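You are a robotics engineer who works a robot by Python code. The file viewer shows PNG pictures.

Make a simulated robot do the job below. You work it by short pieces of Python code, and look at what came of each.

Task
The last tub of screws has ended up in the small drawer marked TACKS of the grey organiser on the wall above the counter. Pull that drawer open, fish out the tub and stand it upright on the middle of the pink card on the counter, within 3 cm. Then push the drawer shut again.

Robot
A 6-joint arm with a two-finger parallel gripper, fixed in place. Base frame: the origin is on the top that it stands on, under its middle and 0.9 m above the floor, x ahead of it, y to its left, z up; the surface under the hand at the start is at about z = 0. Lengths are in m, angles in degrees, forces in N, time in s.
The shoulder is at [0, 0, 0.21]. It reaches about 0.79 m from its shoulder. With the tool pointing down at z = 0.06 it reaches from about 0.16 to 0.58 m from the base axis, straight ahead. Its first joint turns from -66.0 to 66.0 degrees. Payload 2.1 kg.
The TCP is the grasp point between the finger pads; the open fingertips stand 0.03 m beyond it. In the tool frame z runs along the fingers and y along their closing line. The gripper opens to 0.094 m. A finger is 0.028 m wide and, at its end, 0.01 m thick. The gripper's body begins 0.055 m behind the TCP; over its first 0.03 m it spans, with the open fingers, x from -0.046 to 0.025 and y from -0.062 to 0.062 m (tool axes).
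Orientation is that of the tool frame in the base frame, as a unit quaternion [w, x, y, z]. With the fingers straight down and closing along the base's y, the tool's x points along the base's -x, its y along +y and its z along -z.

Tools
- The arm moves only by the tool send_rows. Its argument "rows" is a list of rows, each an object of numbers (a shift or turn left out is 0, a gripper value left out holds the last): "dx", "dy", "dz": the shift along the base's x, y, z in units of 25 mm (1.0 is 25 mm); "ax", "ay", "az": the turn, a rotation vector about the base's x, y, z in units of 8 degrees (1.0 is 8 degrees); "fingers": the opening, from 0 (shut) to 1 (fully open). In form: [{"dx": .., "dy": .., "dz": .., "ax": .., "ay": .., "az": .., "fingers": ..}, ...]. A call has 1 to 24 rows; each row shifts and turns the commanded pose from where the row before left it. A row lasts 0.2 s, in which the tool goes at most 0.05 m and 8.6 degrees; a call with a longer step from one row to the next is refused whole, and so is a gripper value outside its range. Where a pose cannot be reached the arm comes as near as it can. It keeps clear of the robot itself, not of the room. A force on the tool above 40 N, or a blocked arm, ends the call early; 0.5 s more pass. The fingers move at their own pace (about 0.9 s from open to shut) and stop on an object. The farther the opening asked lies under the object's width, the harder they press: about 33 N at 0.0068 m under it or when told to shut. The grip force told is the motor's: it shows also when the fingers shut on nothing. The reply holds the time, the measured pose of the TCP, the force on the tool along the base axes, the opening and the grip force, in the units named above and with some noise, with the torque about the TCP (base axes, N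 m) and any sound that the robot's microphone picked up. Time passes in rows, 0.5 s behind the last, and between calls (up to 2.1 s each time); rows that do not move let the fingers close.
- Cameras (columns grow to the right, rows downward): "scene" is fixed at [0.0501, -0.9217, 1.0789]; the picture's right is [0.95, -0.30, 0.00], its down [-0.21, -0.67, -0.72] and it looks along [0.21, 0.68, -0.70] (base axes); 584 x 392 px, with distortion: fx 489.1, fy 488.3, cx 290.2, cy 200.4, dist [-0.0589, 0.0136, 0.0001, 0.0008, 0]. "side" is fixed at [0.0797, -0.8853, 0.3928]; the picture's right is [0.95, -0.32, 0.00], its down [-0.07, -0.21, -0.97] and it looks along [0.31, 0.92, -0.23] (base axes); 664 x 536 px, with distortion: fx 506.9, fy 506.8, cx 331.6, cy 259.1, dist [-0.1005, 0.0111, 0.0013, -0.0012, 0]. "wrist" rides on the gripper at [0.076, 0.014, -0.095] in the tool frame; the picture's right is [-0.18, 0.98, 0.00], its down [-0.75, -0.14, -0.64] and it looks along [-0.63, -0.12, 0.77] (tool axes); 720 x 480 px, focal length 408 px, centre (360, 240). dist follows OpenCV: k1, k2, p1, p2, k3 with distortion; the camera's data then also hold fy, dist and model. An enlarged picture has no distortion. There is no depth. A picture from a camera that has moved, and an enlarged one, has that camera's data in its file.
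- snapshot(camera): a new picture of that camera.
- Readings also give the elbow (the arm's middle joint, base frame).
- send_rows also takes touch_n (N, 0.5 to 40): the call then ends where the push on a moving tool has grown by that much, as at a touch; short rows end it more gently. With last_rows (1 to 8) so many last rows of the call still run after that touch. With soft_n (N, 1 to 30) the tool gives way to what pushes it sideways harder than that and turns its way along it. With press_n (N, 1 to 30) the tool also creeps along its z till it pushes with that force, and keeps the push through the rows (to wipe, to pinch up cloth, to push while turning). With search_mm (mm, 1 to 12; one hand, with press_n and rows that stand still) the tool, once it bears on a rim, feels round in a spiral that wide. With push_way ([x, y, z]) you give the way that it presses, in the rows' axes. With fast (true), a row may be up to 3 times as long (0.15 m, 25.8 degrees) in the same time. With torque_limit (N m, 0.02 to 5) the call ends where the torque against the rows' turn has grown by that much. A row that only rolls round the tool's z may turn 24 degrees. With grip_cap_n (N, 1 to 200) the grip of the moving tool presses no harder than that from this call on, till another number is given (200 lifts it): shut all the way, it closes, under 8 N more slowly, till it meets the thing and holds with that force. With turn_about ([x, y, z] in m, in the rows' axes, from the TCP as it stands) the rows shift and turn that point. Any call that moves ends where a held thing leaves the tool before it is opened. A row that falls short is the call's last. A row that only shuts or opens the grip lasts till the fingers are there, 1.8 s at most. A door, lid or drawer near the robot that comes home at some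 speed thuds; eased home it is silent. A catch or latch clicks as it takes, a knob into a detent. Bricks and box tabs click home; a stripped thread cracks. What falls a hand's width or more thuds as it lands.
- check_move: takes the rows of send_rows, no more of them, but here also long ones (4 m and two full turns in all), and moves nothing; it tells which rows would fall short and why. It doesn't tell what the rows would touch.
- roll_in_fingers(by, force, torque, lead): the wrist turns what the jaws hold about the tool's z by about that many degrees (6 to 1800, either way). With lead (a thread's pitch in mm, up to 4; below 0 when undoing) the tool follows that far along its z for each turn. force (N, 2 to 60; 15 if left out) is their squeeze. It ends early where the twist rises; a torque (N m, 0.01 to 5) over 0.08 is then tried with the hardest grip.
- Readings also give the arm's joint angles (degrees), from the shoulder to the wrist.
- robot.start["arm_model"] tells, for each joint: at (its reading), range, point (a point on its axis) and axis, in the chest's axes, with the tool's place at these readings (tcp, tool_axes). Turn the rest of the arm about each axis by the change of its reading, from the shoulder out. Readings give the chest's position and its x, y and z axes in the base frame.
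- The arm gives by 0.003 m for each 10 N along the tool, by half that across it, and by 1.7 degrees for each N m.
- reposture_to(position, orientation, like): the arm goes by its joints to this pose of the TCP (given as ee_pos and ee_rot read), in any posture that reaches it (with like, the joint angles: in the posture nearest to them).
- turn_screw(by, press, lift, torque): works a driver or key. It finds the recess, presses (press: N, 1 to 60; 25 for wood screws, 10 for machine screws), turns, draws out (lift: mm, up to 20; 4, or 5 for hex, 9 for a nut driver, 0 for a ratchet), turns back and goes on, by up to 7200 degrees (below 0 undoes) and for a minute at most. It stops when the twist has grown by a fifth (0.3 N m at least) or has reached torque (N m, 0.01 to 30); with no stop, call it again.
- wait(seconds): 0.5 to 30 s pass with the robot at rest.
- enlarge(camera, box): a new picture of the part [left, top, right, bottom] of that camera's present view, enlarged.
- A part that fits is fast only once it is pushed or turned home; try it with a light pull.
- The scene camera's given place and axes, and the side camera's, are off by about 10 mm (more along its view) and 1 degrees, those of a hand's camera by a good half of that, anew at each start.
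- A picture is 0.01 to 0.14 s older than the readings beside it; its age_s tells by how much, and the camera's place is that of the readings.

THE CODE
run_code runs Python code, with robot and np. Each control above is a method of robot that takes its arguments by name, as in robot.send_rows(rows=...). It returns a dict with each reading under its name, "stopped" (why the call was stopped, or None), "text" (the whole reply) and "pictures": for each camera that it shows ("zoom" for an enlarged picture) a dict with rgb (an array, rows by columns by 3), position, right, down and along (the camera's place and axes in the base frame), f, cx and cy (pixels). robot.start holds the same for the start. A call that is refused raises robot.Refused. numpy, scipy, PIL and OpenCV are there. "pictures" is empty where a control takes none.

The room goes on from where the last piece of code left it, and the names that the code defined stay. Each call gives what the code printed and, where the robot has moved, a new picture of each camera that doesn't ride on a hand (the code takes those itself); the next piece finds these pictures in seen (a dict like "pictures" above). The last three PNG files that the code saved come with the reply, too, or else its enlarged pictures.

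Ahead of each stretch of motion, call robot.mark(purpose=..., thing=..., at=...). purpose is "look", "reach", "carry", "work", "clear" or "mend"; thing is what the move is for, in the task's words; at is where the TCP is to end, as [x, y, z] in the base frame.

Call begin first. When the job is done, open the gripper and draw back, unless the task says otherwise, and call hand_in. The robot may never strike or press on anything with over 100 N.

Request:
begin()

```text
The code runs in /workdir/runs/start0.
clock: 0.0
ee_pos: [0.2859, 0.0717, 0.4672]
ee_rot: [0.0, 0.0, 1.0, 0.0]
wrist_force: [0.8, -0.2, -0.2]
torque: [-0.04, -0.03, 0.01]
finger_gap: 0.0941
gripper_force: 0.1
joint angles: [-14.1, 13.4, 0.0, 33.1, 0.0, 90.0, 14.1]
elbow: [0.0561, 0.0129, 0.4543]
chest position: [-0.0001, 0.0009, 0.2112]
chest axes: [[1.0, -0.0002, 0.0], [0.0002, 1.0, 0.0], [0.0, 0.0, 1.0]]
at 0 s; pictures: scene, side
```

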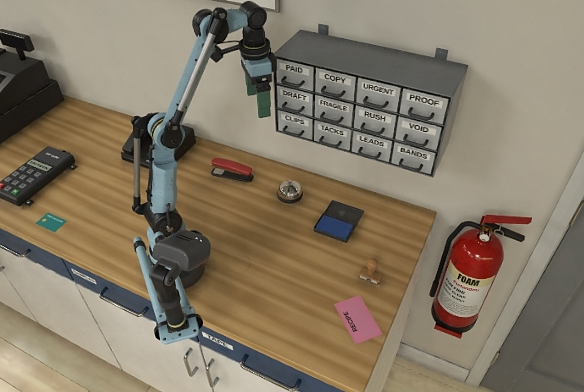

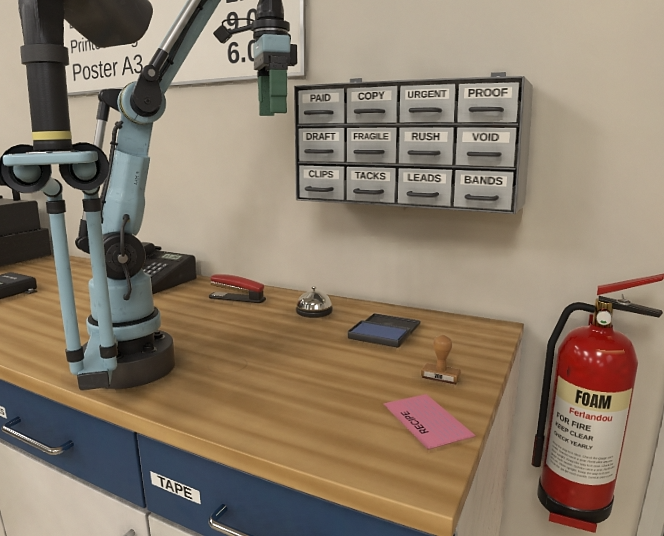

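```python
from PIL import Image
import cv2
print({k:(v if k not in('pictures',) else {c:{kk:(vv if kk!='rgb' else vv.shape) for kk,vv in p.items()} for c,p in v.items()}) for k,v in robot.start.items()})
def save(p,name,scale=1):
    im=Image.fromarray(np.asarray(p['rgb'],dtype=np.uint8))
    if scale!=1: im=im.resize((int(im.width*scale),int(im.height*scale)),Image.LANCZOS)
    im.save(name)
z1=robot.enlarge(camera='side',box=[280,60,550,230])['pictures']['zoom']; save(z1,'z1.png')
z2=robot.enlarge(camera='scene',box=[260,20,480,190])['pictures']['zoom']; save(z2,'z2.png')
w0=robot.snapshot(camera='wrist')['pictures']['wrist']; save(w0,'w0.png')
for z in (z1,z2,w0): print({k:(v if k!='rgb' else v.shape) for k,v in z.items()})
```

```text
{'stopped': None, 'text': 'clock: 0.0\nee_pos: [0.2859, 0.0717, 0.4672]\nee_rot: [0.0, 0.0, 1.0, 0.0]\nwrist_force: [0.8, -0.2, -0.2]\ntorque: [-0.04, -0.03, 0.01]\nfinger_gap: 0.0941\ngripper_force: 0.1\njoint angles: [-14.1, 13.4, 0.0, 33.1, 0.0, 90.0, 14.1]\nelbow: [0.0561, 0.0129, 0.4543]\nchest position: [-0.0001, 0.0009, 0.2112]\nchest axes: [[1.0, -0.0002, 0.0], [0.0002, 1.0, 0.0], [0.0, 0.0, 1.0]]', 'clock': 0.0, 'ee_pos': [0.2859, 0.0717, 0.4672], 'ee_rot': [0.0, 0.0, 1.0, 0.0], 'wrist_force': [0.8, -0.2, -0.2], 'torque': [-0.04, -0.03, 0.01], 'finger_gap': 0.0941, 'gripper_force': 0.1, 'joint angles': [-14.1, 13.4, 0.0, 33.1, 0.0, 90.0, 14.1], 'elbow': [0.0561, 0.0129, 0.4543], 'chest position': [-0.0001, 0.0009, 0.2112], 'chest axes': [[1.0, -0.0002, 0.0], [0.0002, 1.0, 0.0], [0.0, 0.0, 1.0]], 'pictures': {'scene': {'position': array([ 0.0501, -0.9217,  1.0789]), 'right': array([ 0.9541, -0.2994,  0.    ]), 'down': array([-0.2089, -0.6657, -0.7164]), 'along': array([ 0.2145,  0.6835, -0.6977]), 'f': 489.1, 'cx': 290.2, 'cy':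 200.4, 'fy': 488.3, 'dist': array([-0.0589,  0.0136,  0.0001,  0.0008,  0.    ]), 'model': 'radial', 'age_s': 0.106, 'rgb': (392, 584, 3)}, 'wrist': {'position': array([0.2085, 0.0858, 0.5621]), 'right': array([ 1.840e-01,  9.829e-01, -8.000e-04]), 'down': array([ 0.7537, -0.1406,  0.6421]), 'along': array([ 0.6309, -0.1188, -0.7667]), 'f': 408.3, 'cx': 360.0, 'cy': 240.0, 'age_s': 0.025, 'rgb': (480, 720, 3)}, 'side': {'position': array([ 0.0797, -0.8853,  0.3928]), 'right': array([ 0.9463, -0.3232,  0.    ]), 'down': array([-0.0734, -0.2148, -0.9739]), 'along': array([ 0.3148,  0.9216, -0.227 ]), 'f': 506.9, 'cx': 331.6, 'cy': 259.1, 'fy': 506.8, 'dist': array([-0.1005,  0.0111,  0.0013, -0.0012,  0.    ]), 'model': 'radial', 'age_s': 0.113, 'rgb': (536, 664, 3)}}, 'arm_model': {'at': [-14.09, 13.44, 0.0, 33.08, 0.0, 90.0, 14.1], 'range': [[-64.0, 64.0], [-52.0, 84.0], [0.0, 0.0], [28.0, 167.0], [-164.0, 164.0], [-115.0, 115.0], [-172.0, 172.0]], 'point': [[0.0, 0.0, -0.11], [0.0, 0.0, 0.0], [0.0169, 0.0042, 0.073], [0.0564, 0.0141, 0.2432], [0.1887, 0.0474, 0.4526], [0.2857, 0.0717, 0.4526], [0.2857, 0.0717, 0.3916]], 'axis': [[0.0, 0.0, -1.0], [0.0, 0.0, 0.0], [0.0, 0.0, 0.0], [0.0, 0.0, 0.0], [0.9699, 0.2434, 0.0], [-0.2434, 0.9699, -0.0001], [0.0001, -0.0001, -1.0]], 'slides': [False, False, False, False, False, False, False], 'tcp': [0.2857, 0.0717, 0.2566], 'tool_axes': [[-1.0, 0.0002, -0.0001], [0.0002, 1.0, -0.0001], [0.0001, -0.0001, -1.0]]}}
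{'position': array([ 0.0797, -0.8853,  0.3928]), 'right': array([ 0.9463, -0.3232,  0.    ]), 'down': array([-0.0734, -0.2148, -0.9739]), 'along': array([ 0.3148,  0.9216, -0.227 ]), 'f': 1203.9, 'cx': 124.4, 'cy': 548.7, 'age_s': 0.113, 'rgb': (536, 664, 3)}
{'position': array([ 0.0501, -0.9217,  1.0789]), 'right': array([ 0.9541, -0.2994,  0.    ]), 'down': array([-0.2089, -0.6657, -0.7164]), 'along': array([ 0.2145,  0.6835, -0.6977]), 'f': 1105.4, 'cx': 108.6, 'cy': 414.9, 'age_s': 0.106, 'rgb': (391, 584, 3)}
{'position': array([0.2085, 0.0858, 0.5621]), 'right': array([ 1.840e-01,  9.829e-01, -8.000e-04]), 'down': array([ 0.7537, -0.1406,  0.6421]), 'along': array([ 0.6309, -0.1188, -0.7667]), 'f': 408.3, 'cx': 360.0, 'cy': 240.0, 'age_s': 0.025, 'rgb': (480, 720, 3)}
at 0 s; pictures: z1.png, z2.png, w0.png
```

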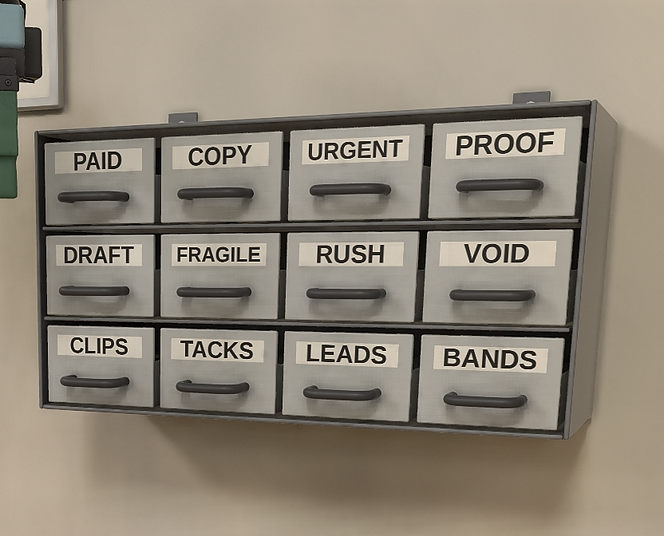

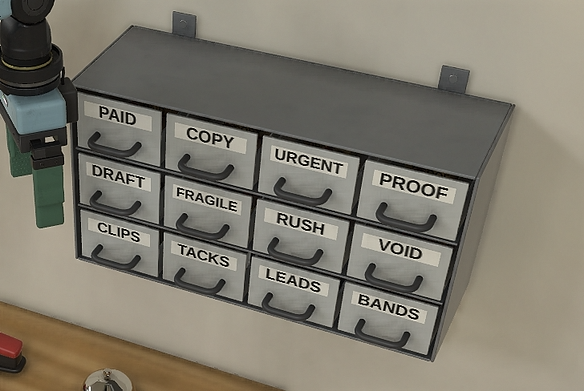

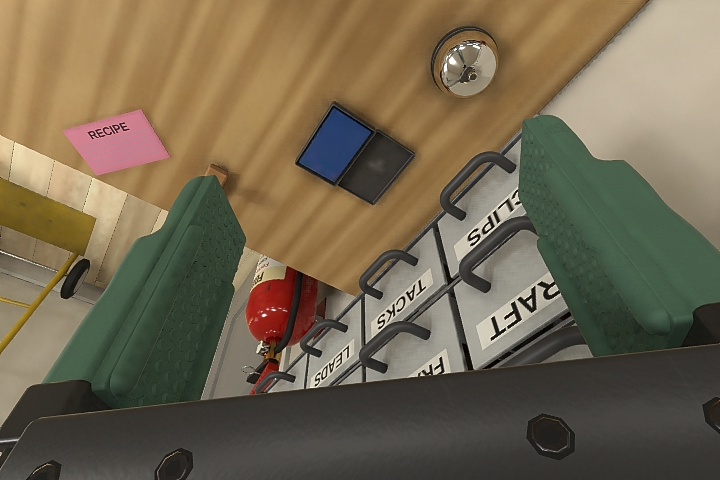

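```python
from scipy.spatial.transform import Rotation as Rot
np.set_printoptions(precision=4,suppress=True)
def ray(p,u,v):
    if 'dist' in p and p.get('dist') is not None:
        K=np.array([[p['f'],0,p['cx']],[0,p.get('fy',p['f']),p['cy']],[0,0,1]])
        x,y=cv2.undistortPoints(np.array([[[u,v]]],float),K,np.array(p['dist'],float))[0,0]
    else:
        x=(u-p['cx'])/p['f']; y=(v-p['cy'])/p['f']
    d=x*np.array(p['right'])+y*np.array(p['down'])+np.array(p['along'])
    return np.array(p['position'],float),d/np.linalg.norm(d)
def proj(p,P):
    d=np.array(P,float)-p['position']
    x=d@p['right']/(d@p['along']); y=d@p['down']/(d@p['along'])
    if 'dist' in p and p.get('dist') is not None:
        k1,k2,p1,p2,k3=p['dist']; r2=x*x+y*y; s=1+k1*r2+k2*r2*r2+k3*r2**3
        x,y=x*s+2*p1*x*y+p2*(r2+2*x*x), y*s+p1*(r2+2*y*y)+2*p2*x*y
    return np.array([p['cx']+p['f']*x,p['cy']+p.get('fy',p['f'])*y])
def tri(*obs):
    A=np.zeros((3,3));b=np.zeros(3);R=[]
    for p,u,v in obs:
        o,d=ray(p,u,v);M=np.eye(3)-np.outer(d,d);A+=M;b+=M@o;R.append((o,M))
    X=np.linalg.solve(A,b)
    return X,[round(float(np.linalg.norm(M@(X-o))),4) for o,M in R]
def onplane(p,u,v,z=0,n=(0,0,1),P0=None):
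    o,d=ray(p,u,v);n=np.array(n,float);P0=np.array([0,0,z]) if P0 is None else np.array(P0)
    return o+d*((P0-o)@n)/(d@n)
S0=robot.start['pictures']
for nm,a,b in [('TL',(35,131),(73,82)),('TR',(597,100),(476,171)),('BL',(42,408),(77,258)),('BR',(568,438),(432,361)),('TRback',(617,122),(516,103)),('tacksH',(212,389),(199,284)),('clipsH',(94,384),(114,263)),('bandsH',(484,403),(384,341))]:
    print(nm,tri((z1,*a),(z2,*b)))
print(tri((z1,212,389),(z2,199,284),(w0,381,263)))
print(tri((z1,94,384),(z2,114,263),(w0,463,176)))
for u,v in [(64,130),(141,109),(170,157),(97,176)]: print(onplane(w0,u,v))
for u,v in [(334,305),(360,295),(383,333),(356,344)]: print(onplane(S0['scene'],u,v))
for u,v in [(384,403),(426,394),(475,435),(429,449)]: print(onplane(S0['side'],u,v))
z3=robot.enlarge(camera='side',box=[320,145,425,225])['pictures']['zoom']; save(z3,'z3.png',1.5)
z4=robot.enlarge(camera='scene',box=[285,100,385,170])['pictures']['zoom']; save(z4,'z4.png',1.5)
z5=robot.enlarge(camera='wrist',box=[290,130,560,390])['pictures']['zoom']; save(z5,'z5.png',1.5)
```

```text
TL (array([0.3479, 0.1427, 0.5044]), [0.0038, 0.0038])
TR (array([ 0.6688, -0.1512,  0.5063]), [0.0076, 0.0076])
BL (array([0.3483, 0.1406, 0.273 ]), [0.0051, 0.0051])
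BR (array([ 0.6666, -0.1591,  0.2719]), [0.0039, 0.0039])
TRback (array([ 0.7764, -0.0474,  0.5068]), [0.0063, 0.0063])
tacksH (array([0.4584, 0.0173, 0.2977]), [0.0042, 0.0042])
clipsH (array([0.3783, 0.0846, 0.2981]), [0.0055, 0.0055])
bandsH (array([ 0.6121, -0.1359,  0.2968]), [0.0012, 0.0012])
(array([0.4707, 0.0503, 0.2842]), [0.0116, 0.0109, 0.0066])
(array([0.3895, 0.1263, 0.2833]), [0.013, 0.0142, 0.0082])
[ 0.3847 -0.3891  0.    ]
[ 0.3764 -0.2616  0.    ]
[ 0.4542 -0.2574  0.    ]
[ 0.4641 -0.3875  0.    ]
[ 0.3735 -0.271   0.    ]
[ 0.4503 -0.2626  0.    ]
[ 0.46   -0.3849  0.    ]
[ 0.3843 -0.3926  0.    ]
[ 0.3845 -0.2436  0.    ]
[ 0.46   -0.2401  0.    ]
[ 0.466  -0.3686  0.    ]
[ 0.3897 -0.3755  0.    ]
at 0 s; pictures: z3.png, z4.png, z5.png
```

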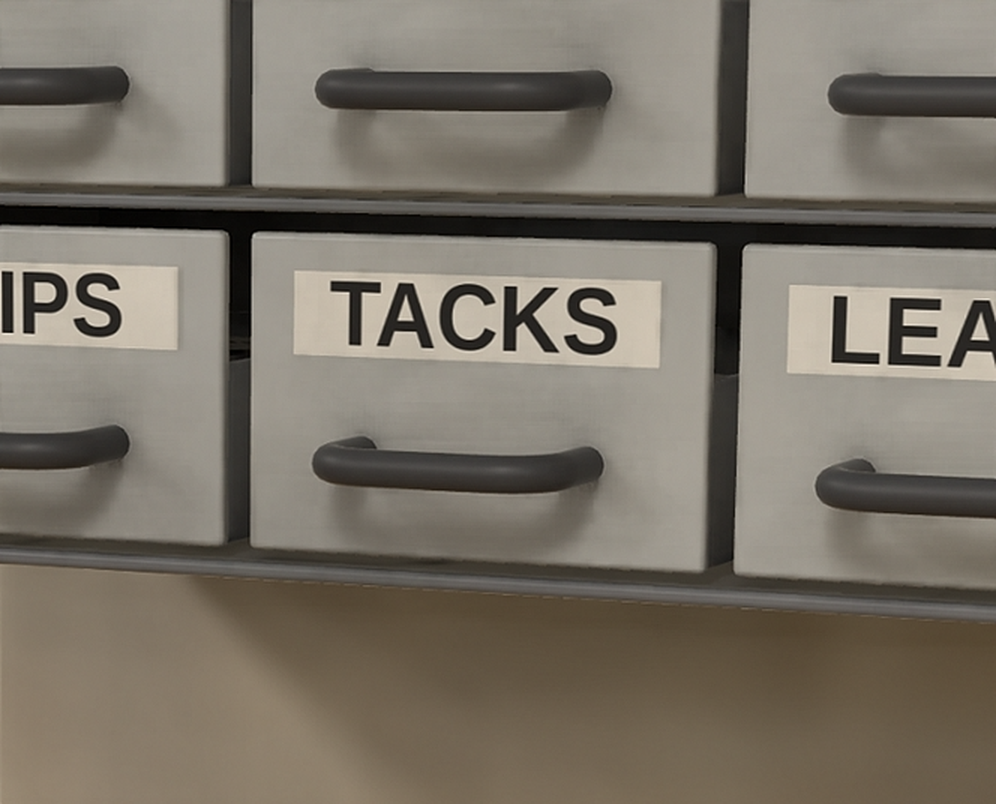

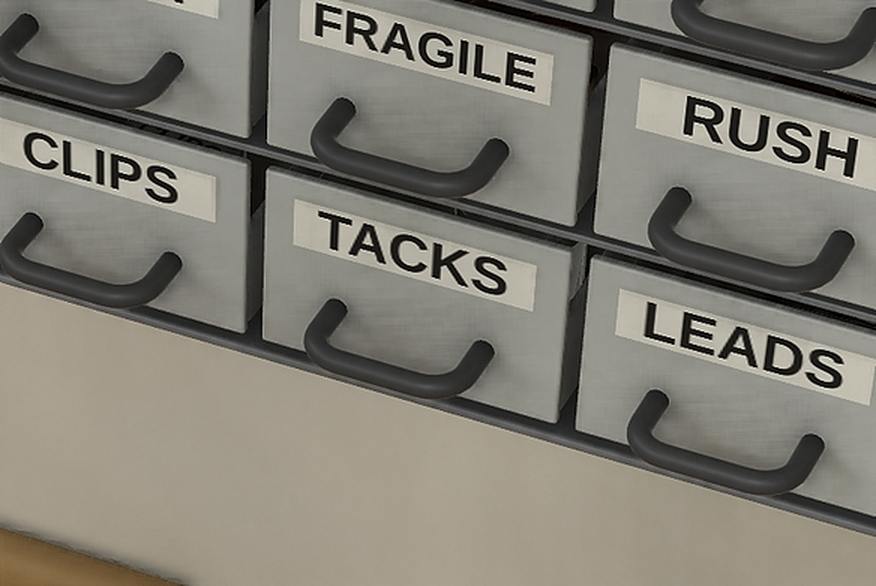

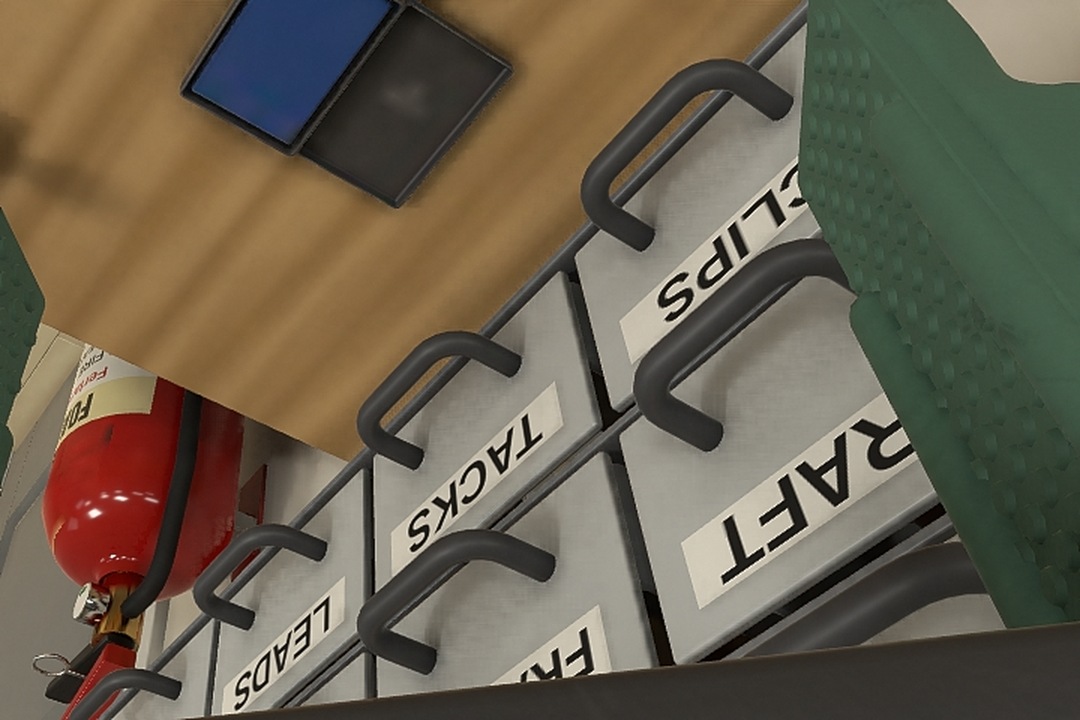

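```python
z6=robot.enlarge(camera='side',box=[340,300,500,460])['pictures']['zoom']; save(z6,'z6.png',1.5)
z7=robot.enlarge(camera='scene',box=[290,190,410,355])['pictures']['zoom']; save(z7,'z7.png',2)
z8=robot.enlarge(camera='wrist',box=[50,50,430,240])['pictures']['zoom']; save(z8,'z8.png',1.5)
```

```text
at 0 s; pictures: z6.png, z7.png, z8.png
```

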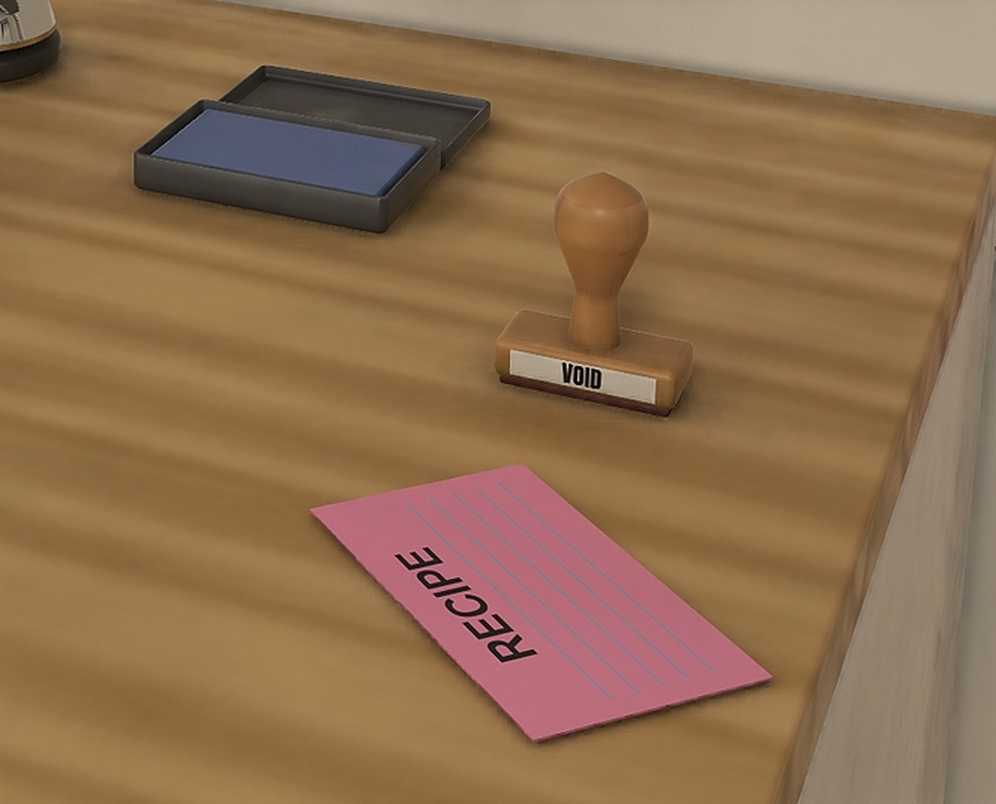

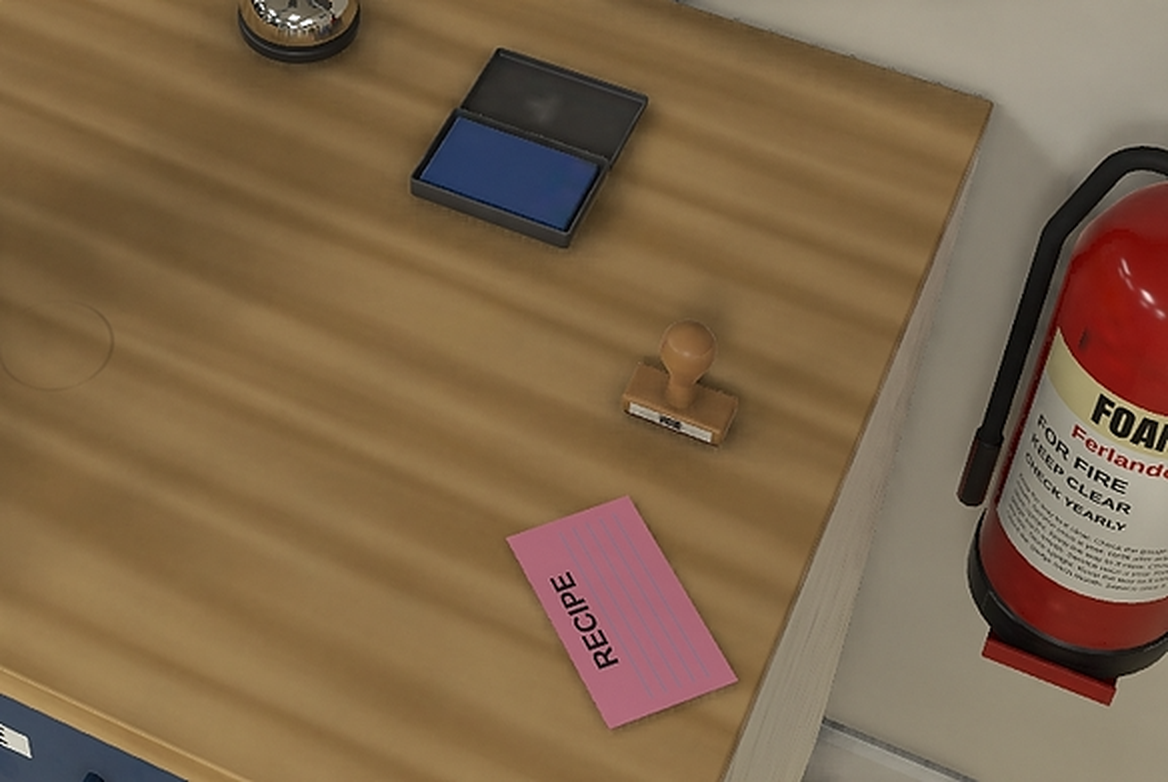

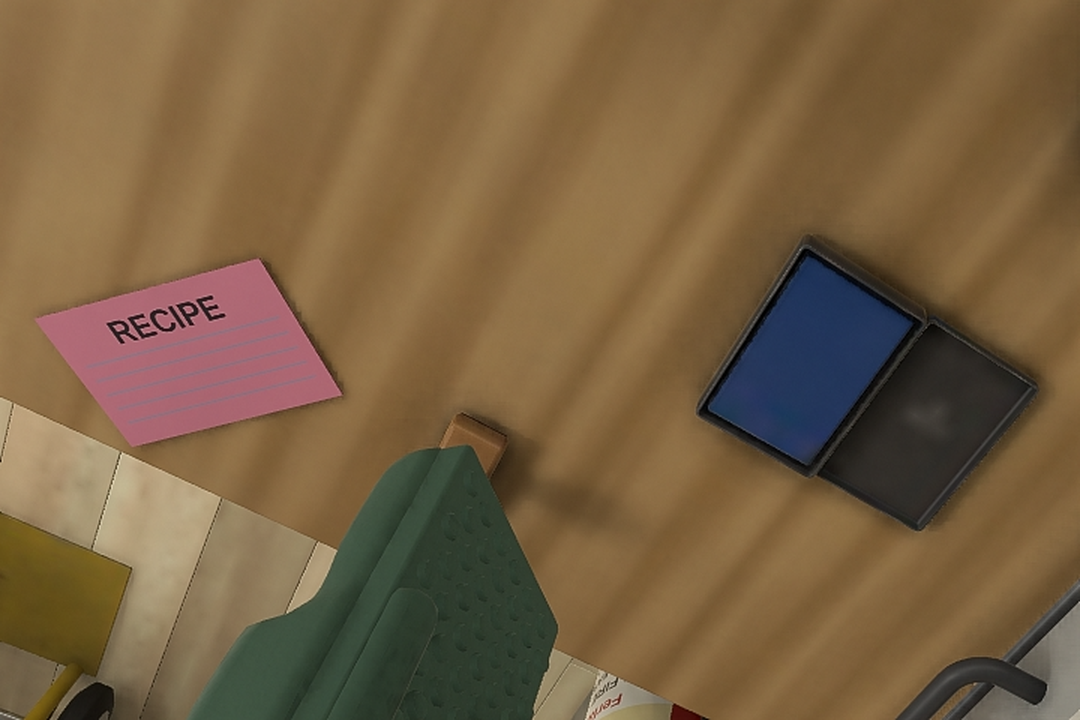

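```python
z9=robot.enlarge(camera='side',box=[195,0,335,125])['pictures']['zoom']; save(z9,'z9.png',1.5)
z10=robot.enlarge(camera='scene',box=[190,20,310,130])['pictures']['zoom']; save(z10,'z10.png',2)
z11=robot.enlarge(camera='scene',box=[100,0,320,360])['pictures']['zoom']; save(z11,'z11.png',2)
```

```text
at 0 s; pictures: z9.png, z10.png, z11.png
```

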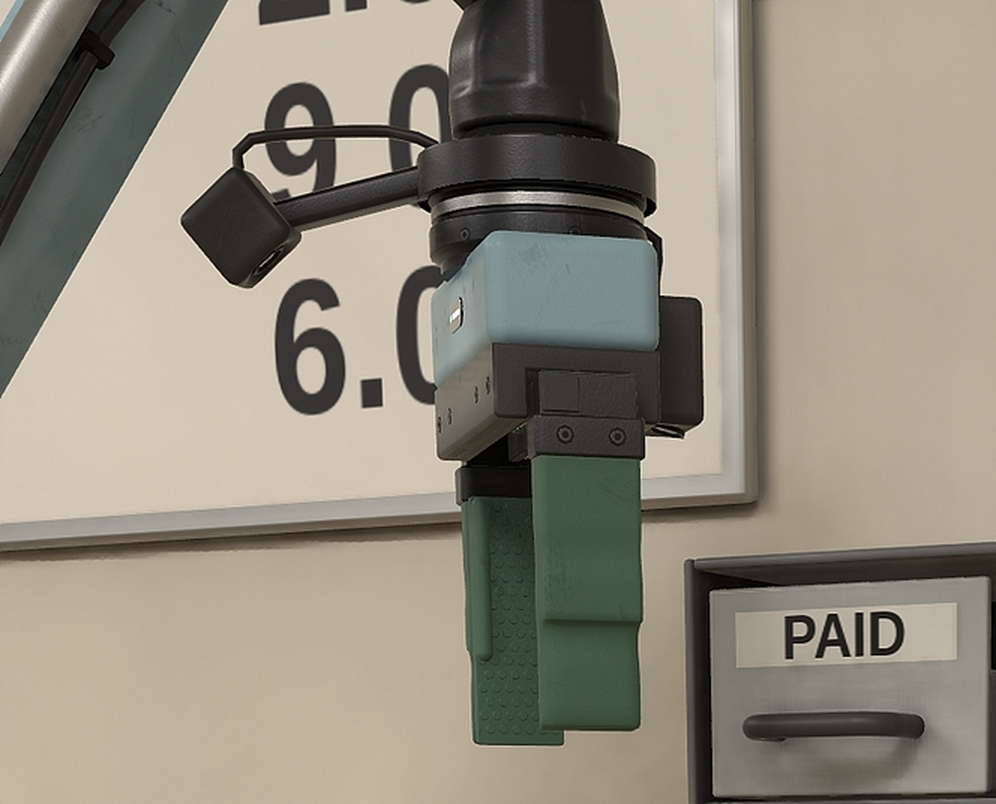

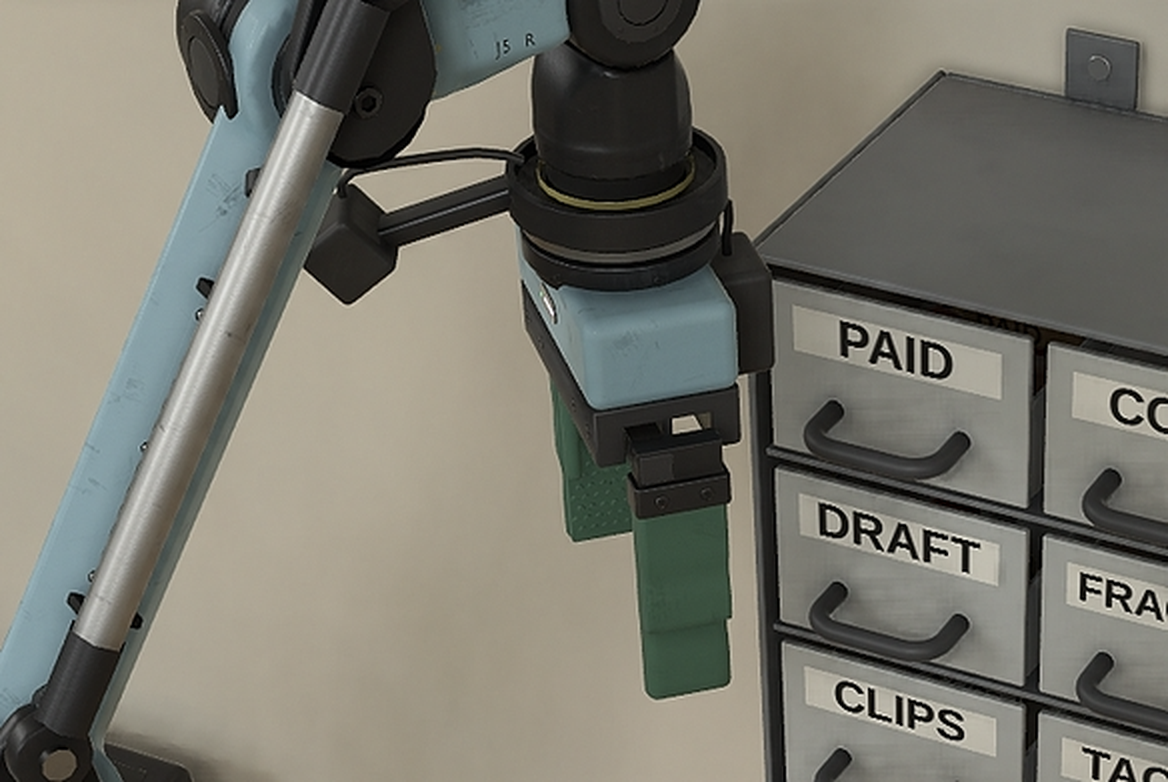

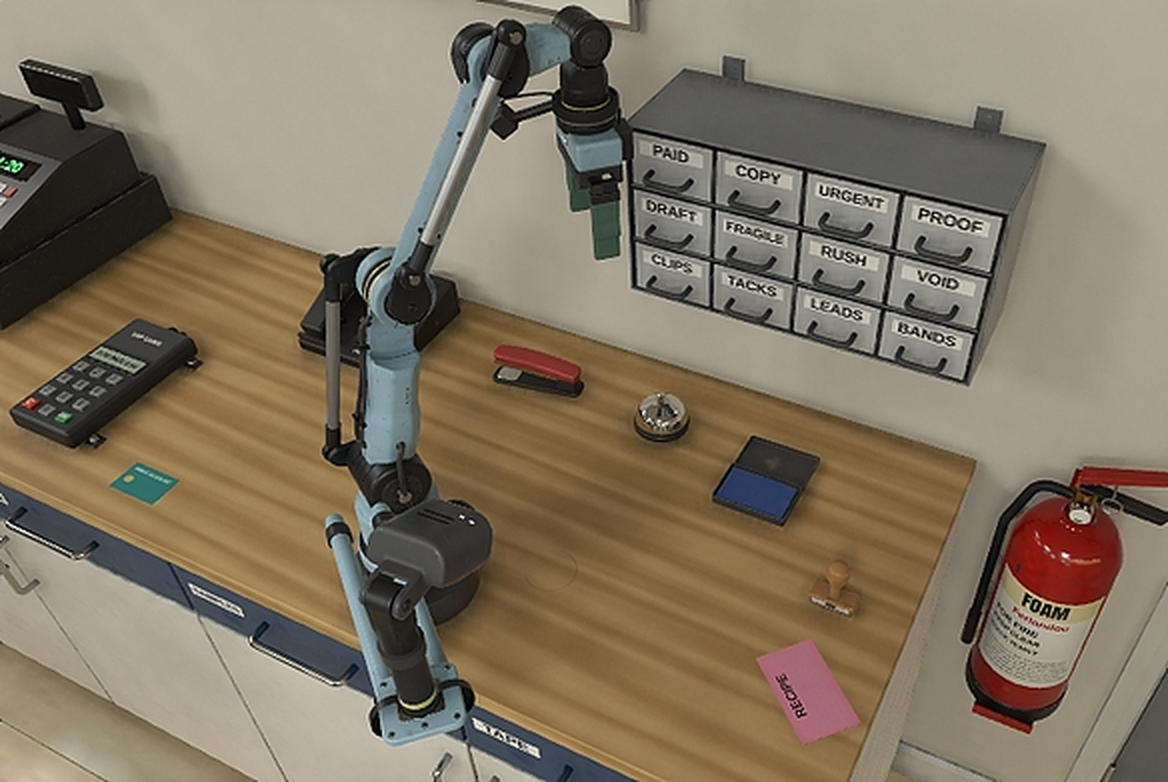

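```python
from scipy.optimize import least_squares
def Rq(q): return Rot.from_quat([q[1],q[2],q[3],q[0]]).as_matrix()
P0=np.array(robot.start['ee_pos']);R0=Rq(robot.start['ee_rot'])
def corr(p,cam,c):
    q=dict(p); B=np.array([p['right'],p['down'],p['along']]).T
    q['position']=np.array(p['position'])+B@c[cam][:3]
    B2=B@Rot.from_rotvec(c[cam][3:]).as_matrix()
    q['right'],q['down'],q['along']=B2.T
    return q
OBS=[] # name, pic, cam, u, v, sigma(px)
def add(p,cam,sc,d,sig=1.0):
    for n,(u,v) in d.items(): OBS.append((n,p,cam,(u+.5)/sc-.5,(v+.5)/sc-.5,sig))
add(z3,'side',1.5,dict(tTL=(295,270),tTR=(661,281),tBR=(659,368),tBL=(294,354),cTR=(178,267),cBR=(177,350),lTL=(789,285),lBL=(787,373)),2)
add(z4,'scene',1.5,dict(tTL=(295,199),tTR=(536,267),tBR=(533,312),tBL=(293,243),cTR=(216,177),cBR=(215,222),lTL=(620,290),lBL=(616,335)),2)
add(z5,'wrist',1.5,dict(tBL=(554,381),tTL=(564,424),tBR=(391,532),cBR=(620,321),cTR=(632,363),lBL=(344,577),lTL=(344,621)),1.5)
add(z6,'side',1.5,dict(kA=(310,510),kB=(523,464),kC=(773,678),kD=(533,740)),1.5)
add(z7,'scene',2,dict(kA=(506,539),kB=(628,495),kC=(738,680),kD=(611,729)),1)
add(z8,'wrist',1.5,dict(kA=(260,258),kB=(342,395),kC=(134,447),kD=(36,319)),1)
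add(z1,'side',1,dict(oTL=(35,131),oTR=(597,100),oBL=(42,408),oBR=(568,438),oTRb=(617,122)),2)
add(z2,'scene',1,dict(oTL=(71,85),oTR=(476,171),oBL=(77,258),oBR=(432,361),oTRb=(516,103)),2)
add(z9,'side',1.5,dict(pTL=(736,613),pTR=(958,603),pBR=(957,660),pBL=(737,668),f1=(590,729),f2=(518,745)),2)
add(z10,'scene',2,dict(pTL=(792,304),pTR=(1002,357),pBR=(1002,406),pBL=(794,350),f3=(688,693)),1.5)
add(z8,'wrist',1.5,dict(f4=(470,446),f5=(558,628)),6)
add(w0,'wrist',1,dict(f6=(523,121),f7=(519,199)),3)
FIX={k:P0+R0@np.array(v) for k,v in dict(f1=(0,-.048,.03),f2=(0,.055,.03),f3=(0,-.056,.0295),f4=(.0125,-.047,.03),f5=(-.0125,-.047,.03),f6=(.0125,.047,.03),f7=(-.0125,.047,.03)).items()}
def bundle(extra=None,verbose=True):
    names=sorted({o[0] for o in OBS}-set(FIX))
    X0=[tri(*[(o[1],o[3],o[4]) for o in OBS if o[0]==n])[0] for n in names]
    cams=['scene','side','wrist']
    def unpack(x):
        c={k:x[6*i:6*i+6] for i,k in enumerate(cams)}
        X=dict(FIX);X.update({n:x[18+3*i:21+3*i] for i,n in enumerate(names)});return c,X
    def res(x):
        c,X=unpack(x);r=[]
        for n,p,cam,u,v,s in OBS: r+=list((proj(corr(p,cam,c),X[n])-[u,v])/s)
        for k in cams:
            f=.55 if k=='wrist' else 1
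            r+=list(c[k][:3]/(f*np.array([.007,.007,.012])))+list(c[k][3:]/(f*np.radians(.7)))
        for k in 'ABCD': r.append((X['k'+k][2]-.001)/.002)
        for a,b in [('tTL','tTR'),('tBL','tBR'),('cTR','lTL'),('cBR','lBL'),('oTL','oTR'),('oBL','oBR'),('oTR','oTRb')]: r.append((X[a][2]-X[b][2])/.001)
        for a,b in [('oTL','oBL'),('oTR','oBR'),('pTR','cTR')]: r+=list((X[a][:2]-X[b][:2])/.002)
        if extra: r+=extra(X)
        return np.array(r)
    s=least_squares(res,np.r_[np.zeros(18),np.ravel(X0)],loss='soft_l1',x_scale=.01)
    c,X=unpack(s.x)
    if verbose:
        for k in cams: print(k,c[k][:3],np.degrees(c[k][3:]))
        for n in X: print(n,X[n],[ (o[2],np.round(proj(corr(o[1],o[2],c),X[n])-[o[3],o[4]],1).tolist()) for o in OBS if o[0]==n])
    return c,X
C,X=bundle()
def T(*obs): return tri(*[(corr(p,cam,C),(u+.5)/sc-.5,(v+.5)/sc-.5) for p,cam,sc,u,v in obs])
print('handle',T((z3,'side',1.5,443,471),(z4,'scene',1.5,385,374),(z5,'wrist',1.5,405,378)))
print('postL',T((z3,'side',1.5,360,452),(z4,'scene',1.5,336,309),(z5,'wrist',1.5,514,367)))
print('postR',T((z3,'side',1.5,586,465),(z4,'scene',1.5,484,351),(z5,'wrist',1.5,416,460)))
for a,b in [((252,232),(266,169)),((712,243),(573,248)),((704,574),(557,424)),((250,547),(263,339))]: print(T((z3,'side',1.5,*a),(z4,'scene',1.5,*b)))
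for a,b in [('oTL','oTR'),('oBL','oBR'),('cTR','lTL'),('cBR','lBL'),('oTR','oTRb')]:
    d=X[b]-X[a];print(np.degrees(np.arctan2(d[1],d[0])),np.linalg.norm(d))
```

```text
scene [ 0.0031 -0.0079 -0.0078] [ 0.3919 -0.1289  1.0585]
side [0.0018 0.0013 0.004 ] [-0.2509 -0.3795 -0.0488]
wrist [-0.0029 -0.002   0.0148] [0.1557 0.0338 0.5773]
f1 [0.2859 0.0237 0.4372] [('side', [-1.2, -0.2])]
f2 [0.2859 0.1267 0.4372] [('side', [0.2, -0.2])]
f3 [0.2859 0.0157 0.4377] [('scene', [1.2, -1.6])]
f4 [0.2734 0.0247 0.4372] [('wrist', [2.8, 3.6])]
f5 [0.2984 0.0247 0.4372] [('wrist', [-0.9, -4.3])]
f6 [0.2734 0.1187 0.4372] [('wrist', [-0.9, 1.2])]
f7 [0.2984 0.1187 0.4372] [('wrist', [-1.4, -5.5])]
cBR [0.4317 0.1149 0.31  ] [('side', [0.4, -0.5]), ('scene', [0.2, 0.5]), ('wrist', [0.2, -0.5])]
cTR [0.4316 0.1148 0.3278] [('side', [-0.2, 0.1]), ('scene', [-0.2, 0.5]), ('wrist', [-0.0, 0.3])]
kA [ 0.3755 -0.2525  0.0012] [('side', [0.1, 0.2]), ('scene', [0.3, -0.5]), ('wrist', [-0.1, -0.3])]
kB [ 0.4513 -0.2488  0.0019] [('side', [-0.3, -0.0]), ('scene', [0.3, 0.4]), ('wrist', [0.2, 0.0])]
kC [ 0.4588 -0.3747  0.001 ] [('side', [-0.1, -0.1]), ('scene', [0.2, 0.2]), ('wrist', [0.0, -0.0])]
kD [ 0.3828 -0.3789  0.0009] [('side', [0.6, 0.1]), ('scene', [-0.7, -0.2]), ('wrist', [-0.0, -0.0])]
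lBL [0.5308 0.0159 0.3098] [('side', [0.3, -0.2]), ('scene', [-0.5, 0.1]), ('wrist', [0.0, -0.1])]
lTL [0.5306 0.0159 0.3277] [('side', [0.3, 0.1]), ('scene', [-0.5, -0.6]), ('wrist', [-0.2, -0.1])]
oBL [0.3593 0.1846 0.2616] [('side', [-0.4, -0.3]), ('scene', [0.1, 1.3])]
oBR [ 0.6849 -0.1328  0.2615] [('side', [-0.8, 0.3]), ('scene', [1.2, -1.2])]
oTL [0.3588 0.1842 0.5019] [('side', [1.6, -0.4]), ('scene', [-1.6, -1.4])]
oTR [ 0.6851 -0.1321  0.5024] [('side', [-1.5, -0.1]), ('scene', [3.2, 3.2])]
oTRb [ 0.798  -0.0207  0.5025] [('side', [0.4, 0.3]), ('scene', [-0.5, -0.0])]
pBL [0.3722 0.1741 0.4658] [('side', [-0.1, 0.0]), ('scene', [0.1, -0.0])]
pBR [0.4305 0.1112 0.4654] [('side', [0.5, -0.0]), ('scene', [-0.4, 0.0])]
pTL [0.3723 0.1748 0.4838] [('side', [-0.2, 0.0]), ('scene', [0.1, -0.0])]
pTR [0.4316 0.1141 0.4834] [('side', [-0.0, 0.4]), ('scene', [-0.1, -0.4])]
tBL [0.4515 0.0949 0.31  ] [('side', [0.1, -0.3]), ('scene', [0.1, 1.2]), ('wrist', [0.3, -0.0])]
tBR [0.5108 0.0358 0.3097] [('side', [-0.2, 0.2]), ('scene', [-0.4, 0.1]), ('wrist', [-0.0, 0.7])]
tTL [0.4515 0.0951 0.3278] [('side', [-0.2, 0.4]), ('scene', [-0.4, 0.1]), ('wrist', [-0.0, 0.5])]
tTR [0.5105 0.0352 0.3278] [('side', [-0.0, 0.1]), ('scene', [0.0, -0.0])]
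handle (array([0.4662, 0.0487, 0.287 ]), [0.0021, 0.0002, 0.0022])
postL (array([0.4629, 0.084 , 0.2893]), [0.0001, 0.0002, 0.0002])
postR (array([0.4999, 0.047 , 0.2889]), [0.0002, 0.0002, 0.0001])
(array([0.4446, 0.1032, 0.3357]), [0.0, 0.0])
(array([0.5203, 0.0309, 0.3357]), [0.0003, 0.0003])
(array([0.5198, 0.0296, 0.2669]), [0.0001, 0.0001])
(array([0.445 , 0.1038, 0.2672]), [0.0001, 0.0001])
-44.110707413335206 0.4543850025028899
-44.270437705289076 0.45467167646080403
-44.964606173419675 0.139914630320235
-44.98032620538651 0.14008829572461073
44.6064894154149 0.15858215786027124
at 0 s; pictures: none, as the robot has not moved
```

```python
from scipy.interpolate import PchipInterpolator
n_=np.array([1,1,0])/2**.5;u_=np.array([1,-1,0])/2**.5;up=np.array([0,0,1.])
F0=np.array([.4813,.0654,0])
def W(a,out,z): return F0+a*u_-out*n_+z*up
def L(p): d=np.array(p)-F0; return np.array([d@u_,-d@n_,d[2]])
last=robot.start
def pose(): return np.array(last['ee_pos']),Rq(last['ee_rot'])
def torows(ps,Rs,fs=None):
    rows=[]
    for i in range(1,len(ps)):
        d=(ps[i]-ps[i-1])/.025;a=np.degrees(Rot.from_matrix(Rs[i]@Rs[i-1].T).as_rotvec())/8
        r=dict(zip(['dx','dy','dz','ax','ay','az'],map(float,[*d,*a])))
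        if fs is not None and fs[i] is not None: r['fingers']=float(fs[i])
        rows.append(r)
    return rows
def prof(N,ramp=2):
    w=np.array([min(1,(i+1)/(ramp+1),(N-i)/(ramp+1)) for i in range(N)]);return np.r_[0,np.cumsum(w)/w.sum()]
def slerp(Ra,Rb,s): return Rot.from_rotvec(Rot.from_matrix(Rb@Ra.T).as_rotvec()*s).as_matrix()@Ra
def line(p1,R1,N,ramp=2,start=None):
    p0,Ra=start or pose();s=prof(N,ramp)
    return [p0+(p1-p0)*t for t in s],[slerp(Ra,R1,t) for t in s]
def gpts(g):
    P=[]
    for x in(-.014,.014):
        for s in(-1,1):
            P+=[(x,s*g/2,.03),(x,s*(g/2+.01),.03),(x,s*(g/2+.016),.003),(x,s*(g/2+.018),-.055)]
    for x in(-.046,.025):
        for y in(-.062,.062):
            for z in(-.055,-.1):P.append((x,y,z))
    for x in(.06,.105):
        for y in(-.005,.035):
            for z in(-.088,-.13):P.append((x,y,z))
    for x in(-.04,.04):
        for y in(-.04,.04):
            for z in(-.13,-.235):P.append((x,y,z))
    return np.array(P)
def clear(ps,Rs,g): return np.array([min(L(p+R@q)[1] for q in gpts(g)) for p,R in zip(ps,Rs)])
def go(rows,**k):
    global last
    last=robot.send_rows(rows=rows,**k);print(last['text']);print('stopped',last['stopped'],'local',L(last['ee_pos']));return last
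RA=np.array([-u_,up,n_]).T
ps,Rs=line(W(0,.085,.289),RA,15)
print(clear(ps,Rs,.094))
rows=torows(ps,Rs)
print(robot.check_move(rows=rows+torows([ps[-1],W(0,.04,.289),W(0,.12,.289),W(0,.17,.289),W(0,.2,.289)],[RA]*5))['text'])
# bar stand-off from each camera on the plane z=.289
for p,cam,sc,u,v in [(z4,'scene',1.5,385,374),(z5,'wrist',1.5,405,378)]: print(L(onplane(corr(p,cam,C),u/sc,v/sc,.289)))
print('head',T((S0['scene'],'scene',1,185,250),(S0['side'],'side',1,110,10)))
```

```text
[0.0573 0.0581 0.06   0.0639 0.0619 0.0567 0.0526 0.0496 0.0476 0.0466
 0.0466 0.0476 0.0494 0.0519 0.0539 0.055 ]
every row is in reach
[0.0025 0.0249 0.289 ]
[-0.0029  0.0251  0.289 ]
head (array([ 0.0441, -0.3925,  0.5029]), [0.0022, 0.0022])
at 0 s; pictures: scene, side
```

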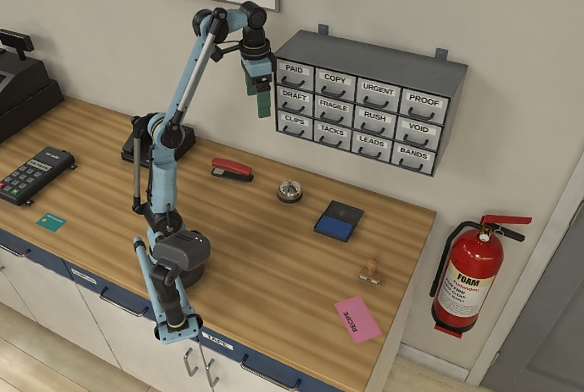

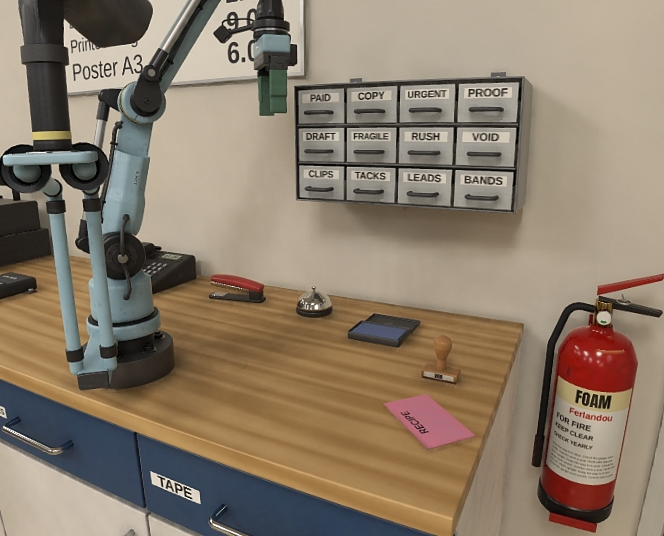

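```python
tgt=W(0,.085,.289)
ps,Rs=line(tgt,RA,15);s=prof(15)
ps=[p-n_*.02*np.sin(np.pi*t**1.5) for p,t in zip(ps,s)]
print(clear(ps,Rs,.094).min())
robot.mark(purpose='reach',thing='handle of the drawer marked TACKS',at=W(0,.04,.289).tolist())
r=go(torows(ps,Rs,[1-.6*t for t in s]))
w1=robot.snapshot(camera='wrist')['pictures']['wrist'];save(w1,'w1.png',1.5)
P1,R1=pose()
z12=robot.enlarge(camera='side',box=[300,135,420,235])['pictures']['zoom']; save(z12,'z12.png',1.5)
z13=robot.enlarge(camera='scene',box=[265,110,385,200])['pictures']['zoom']; save(z13,'z13.png',2)
```

```text
0.05499999999999997
clock: 3.4
ee_pos: [0.4213, 0.0064, 0.2885]
ee_rot: [0.269, 0.271, 0.653, 0.654]
wrist_force: [-0.1, 0.6, 0.6]
torque: [-0.01, 0.04, -0.04]
finger_gap: 0.039
gripper_force: 0.0
joint angles: [25.1, 6.8, 0.0, 133.0, 90.1, 70.1, 0.1]
elbow: [0.0281, -0.0156, 0.4573]
joints allow a turn about the tool's z of: [170.0, -170.0]
chest position: [-0.0001, 0.0009, 0.2112]
chest axes: [[1.0, 0.0, 0.0], [0.0, 1.0, 0.0], [0.0, 0.0, 1.0]]
stopped None local [-0.0007  0.0841  0.2885]
at 3 s; pictures: scene, side, w1.png, z12.png, z13.png
```

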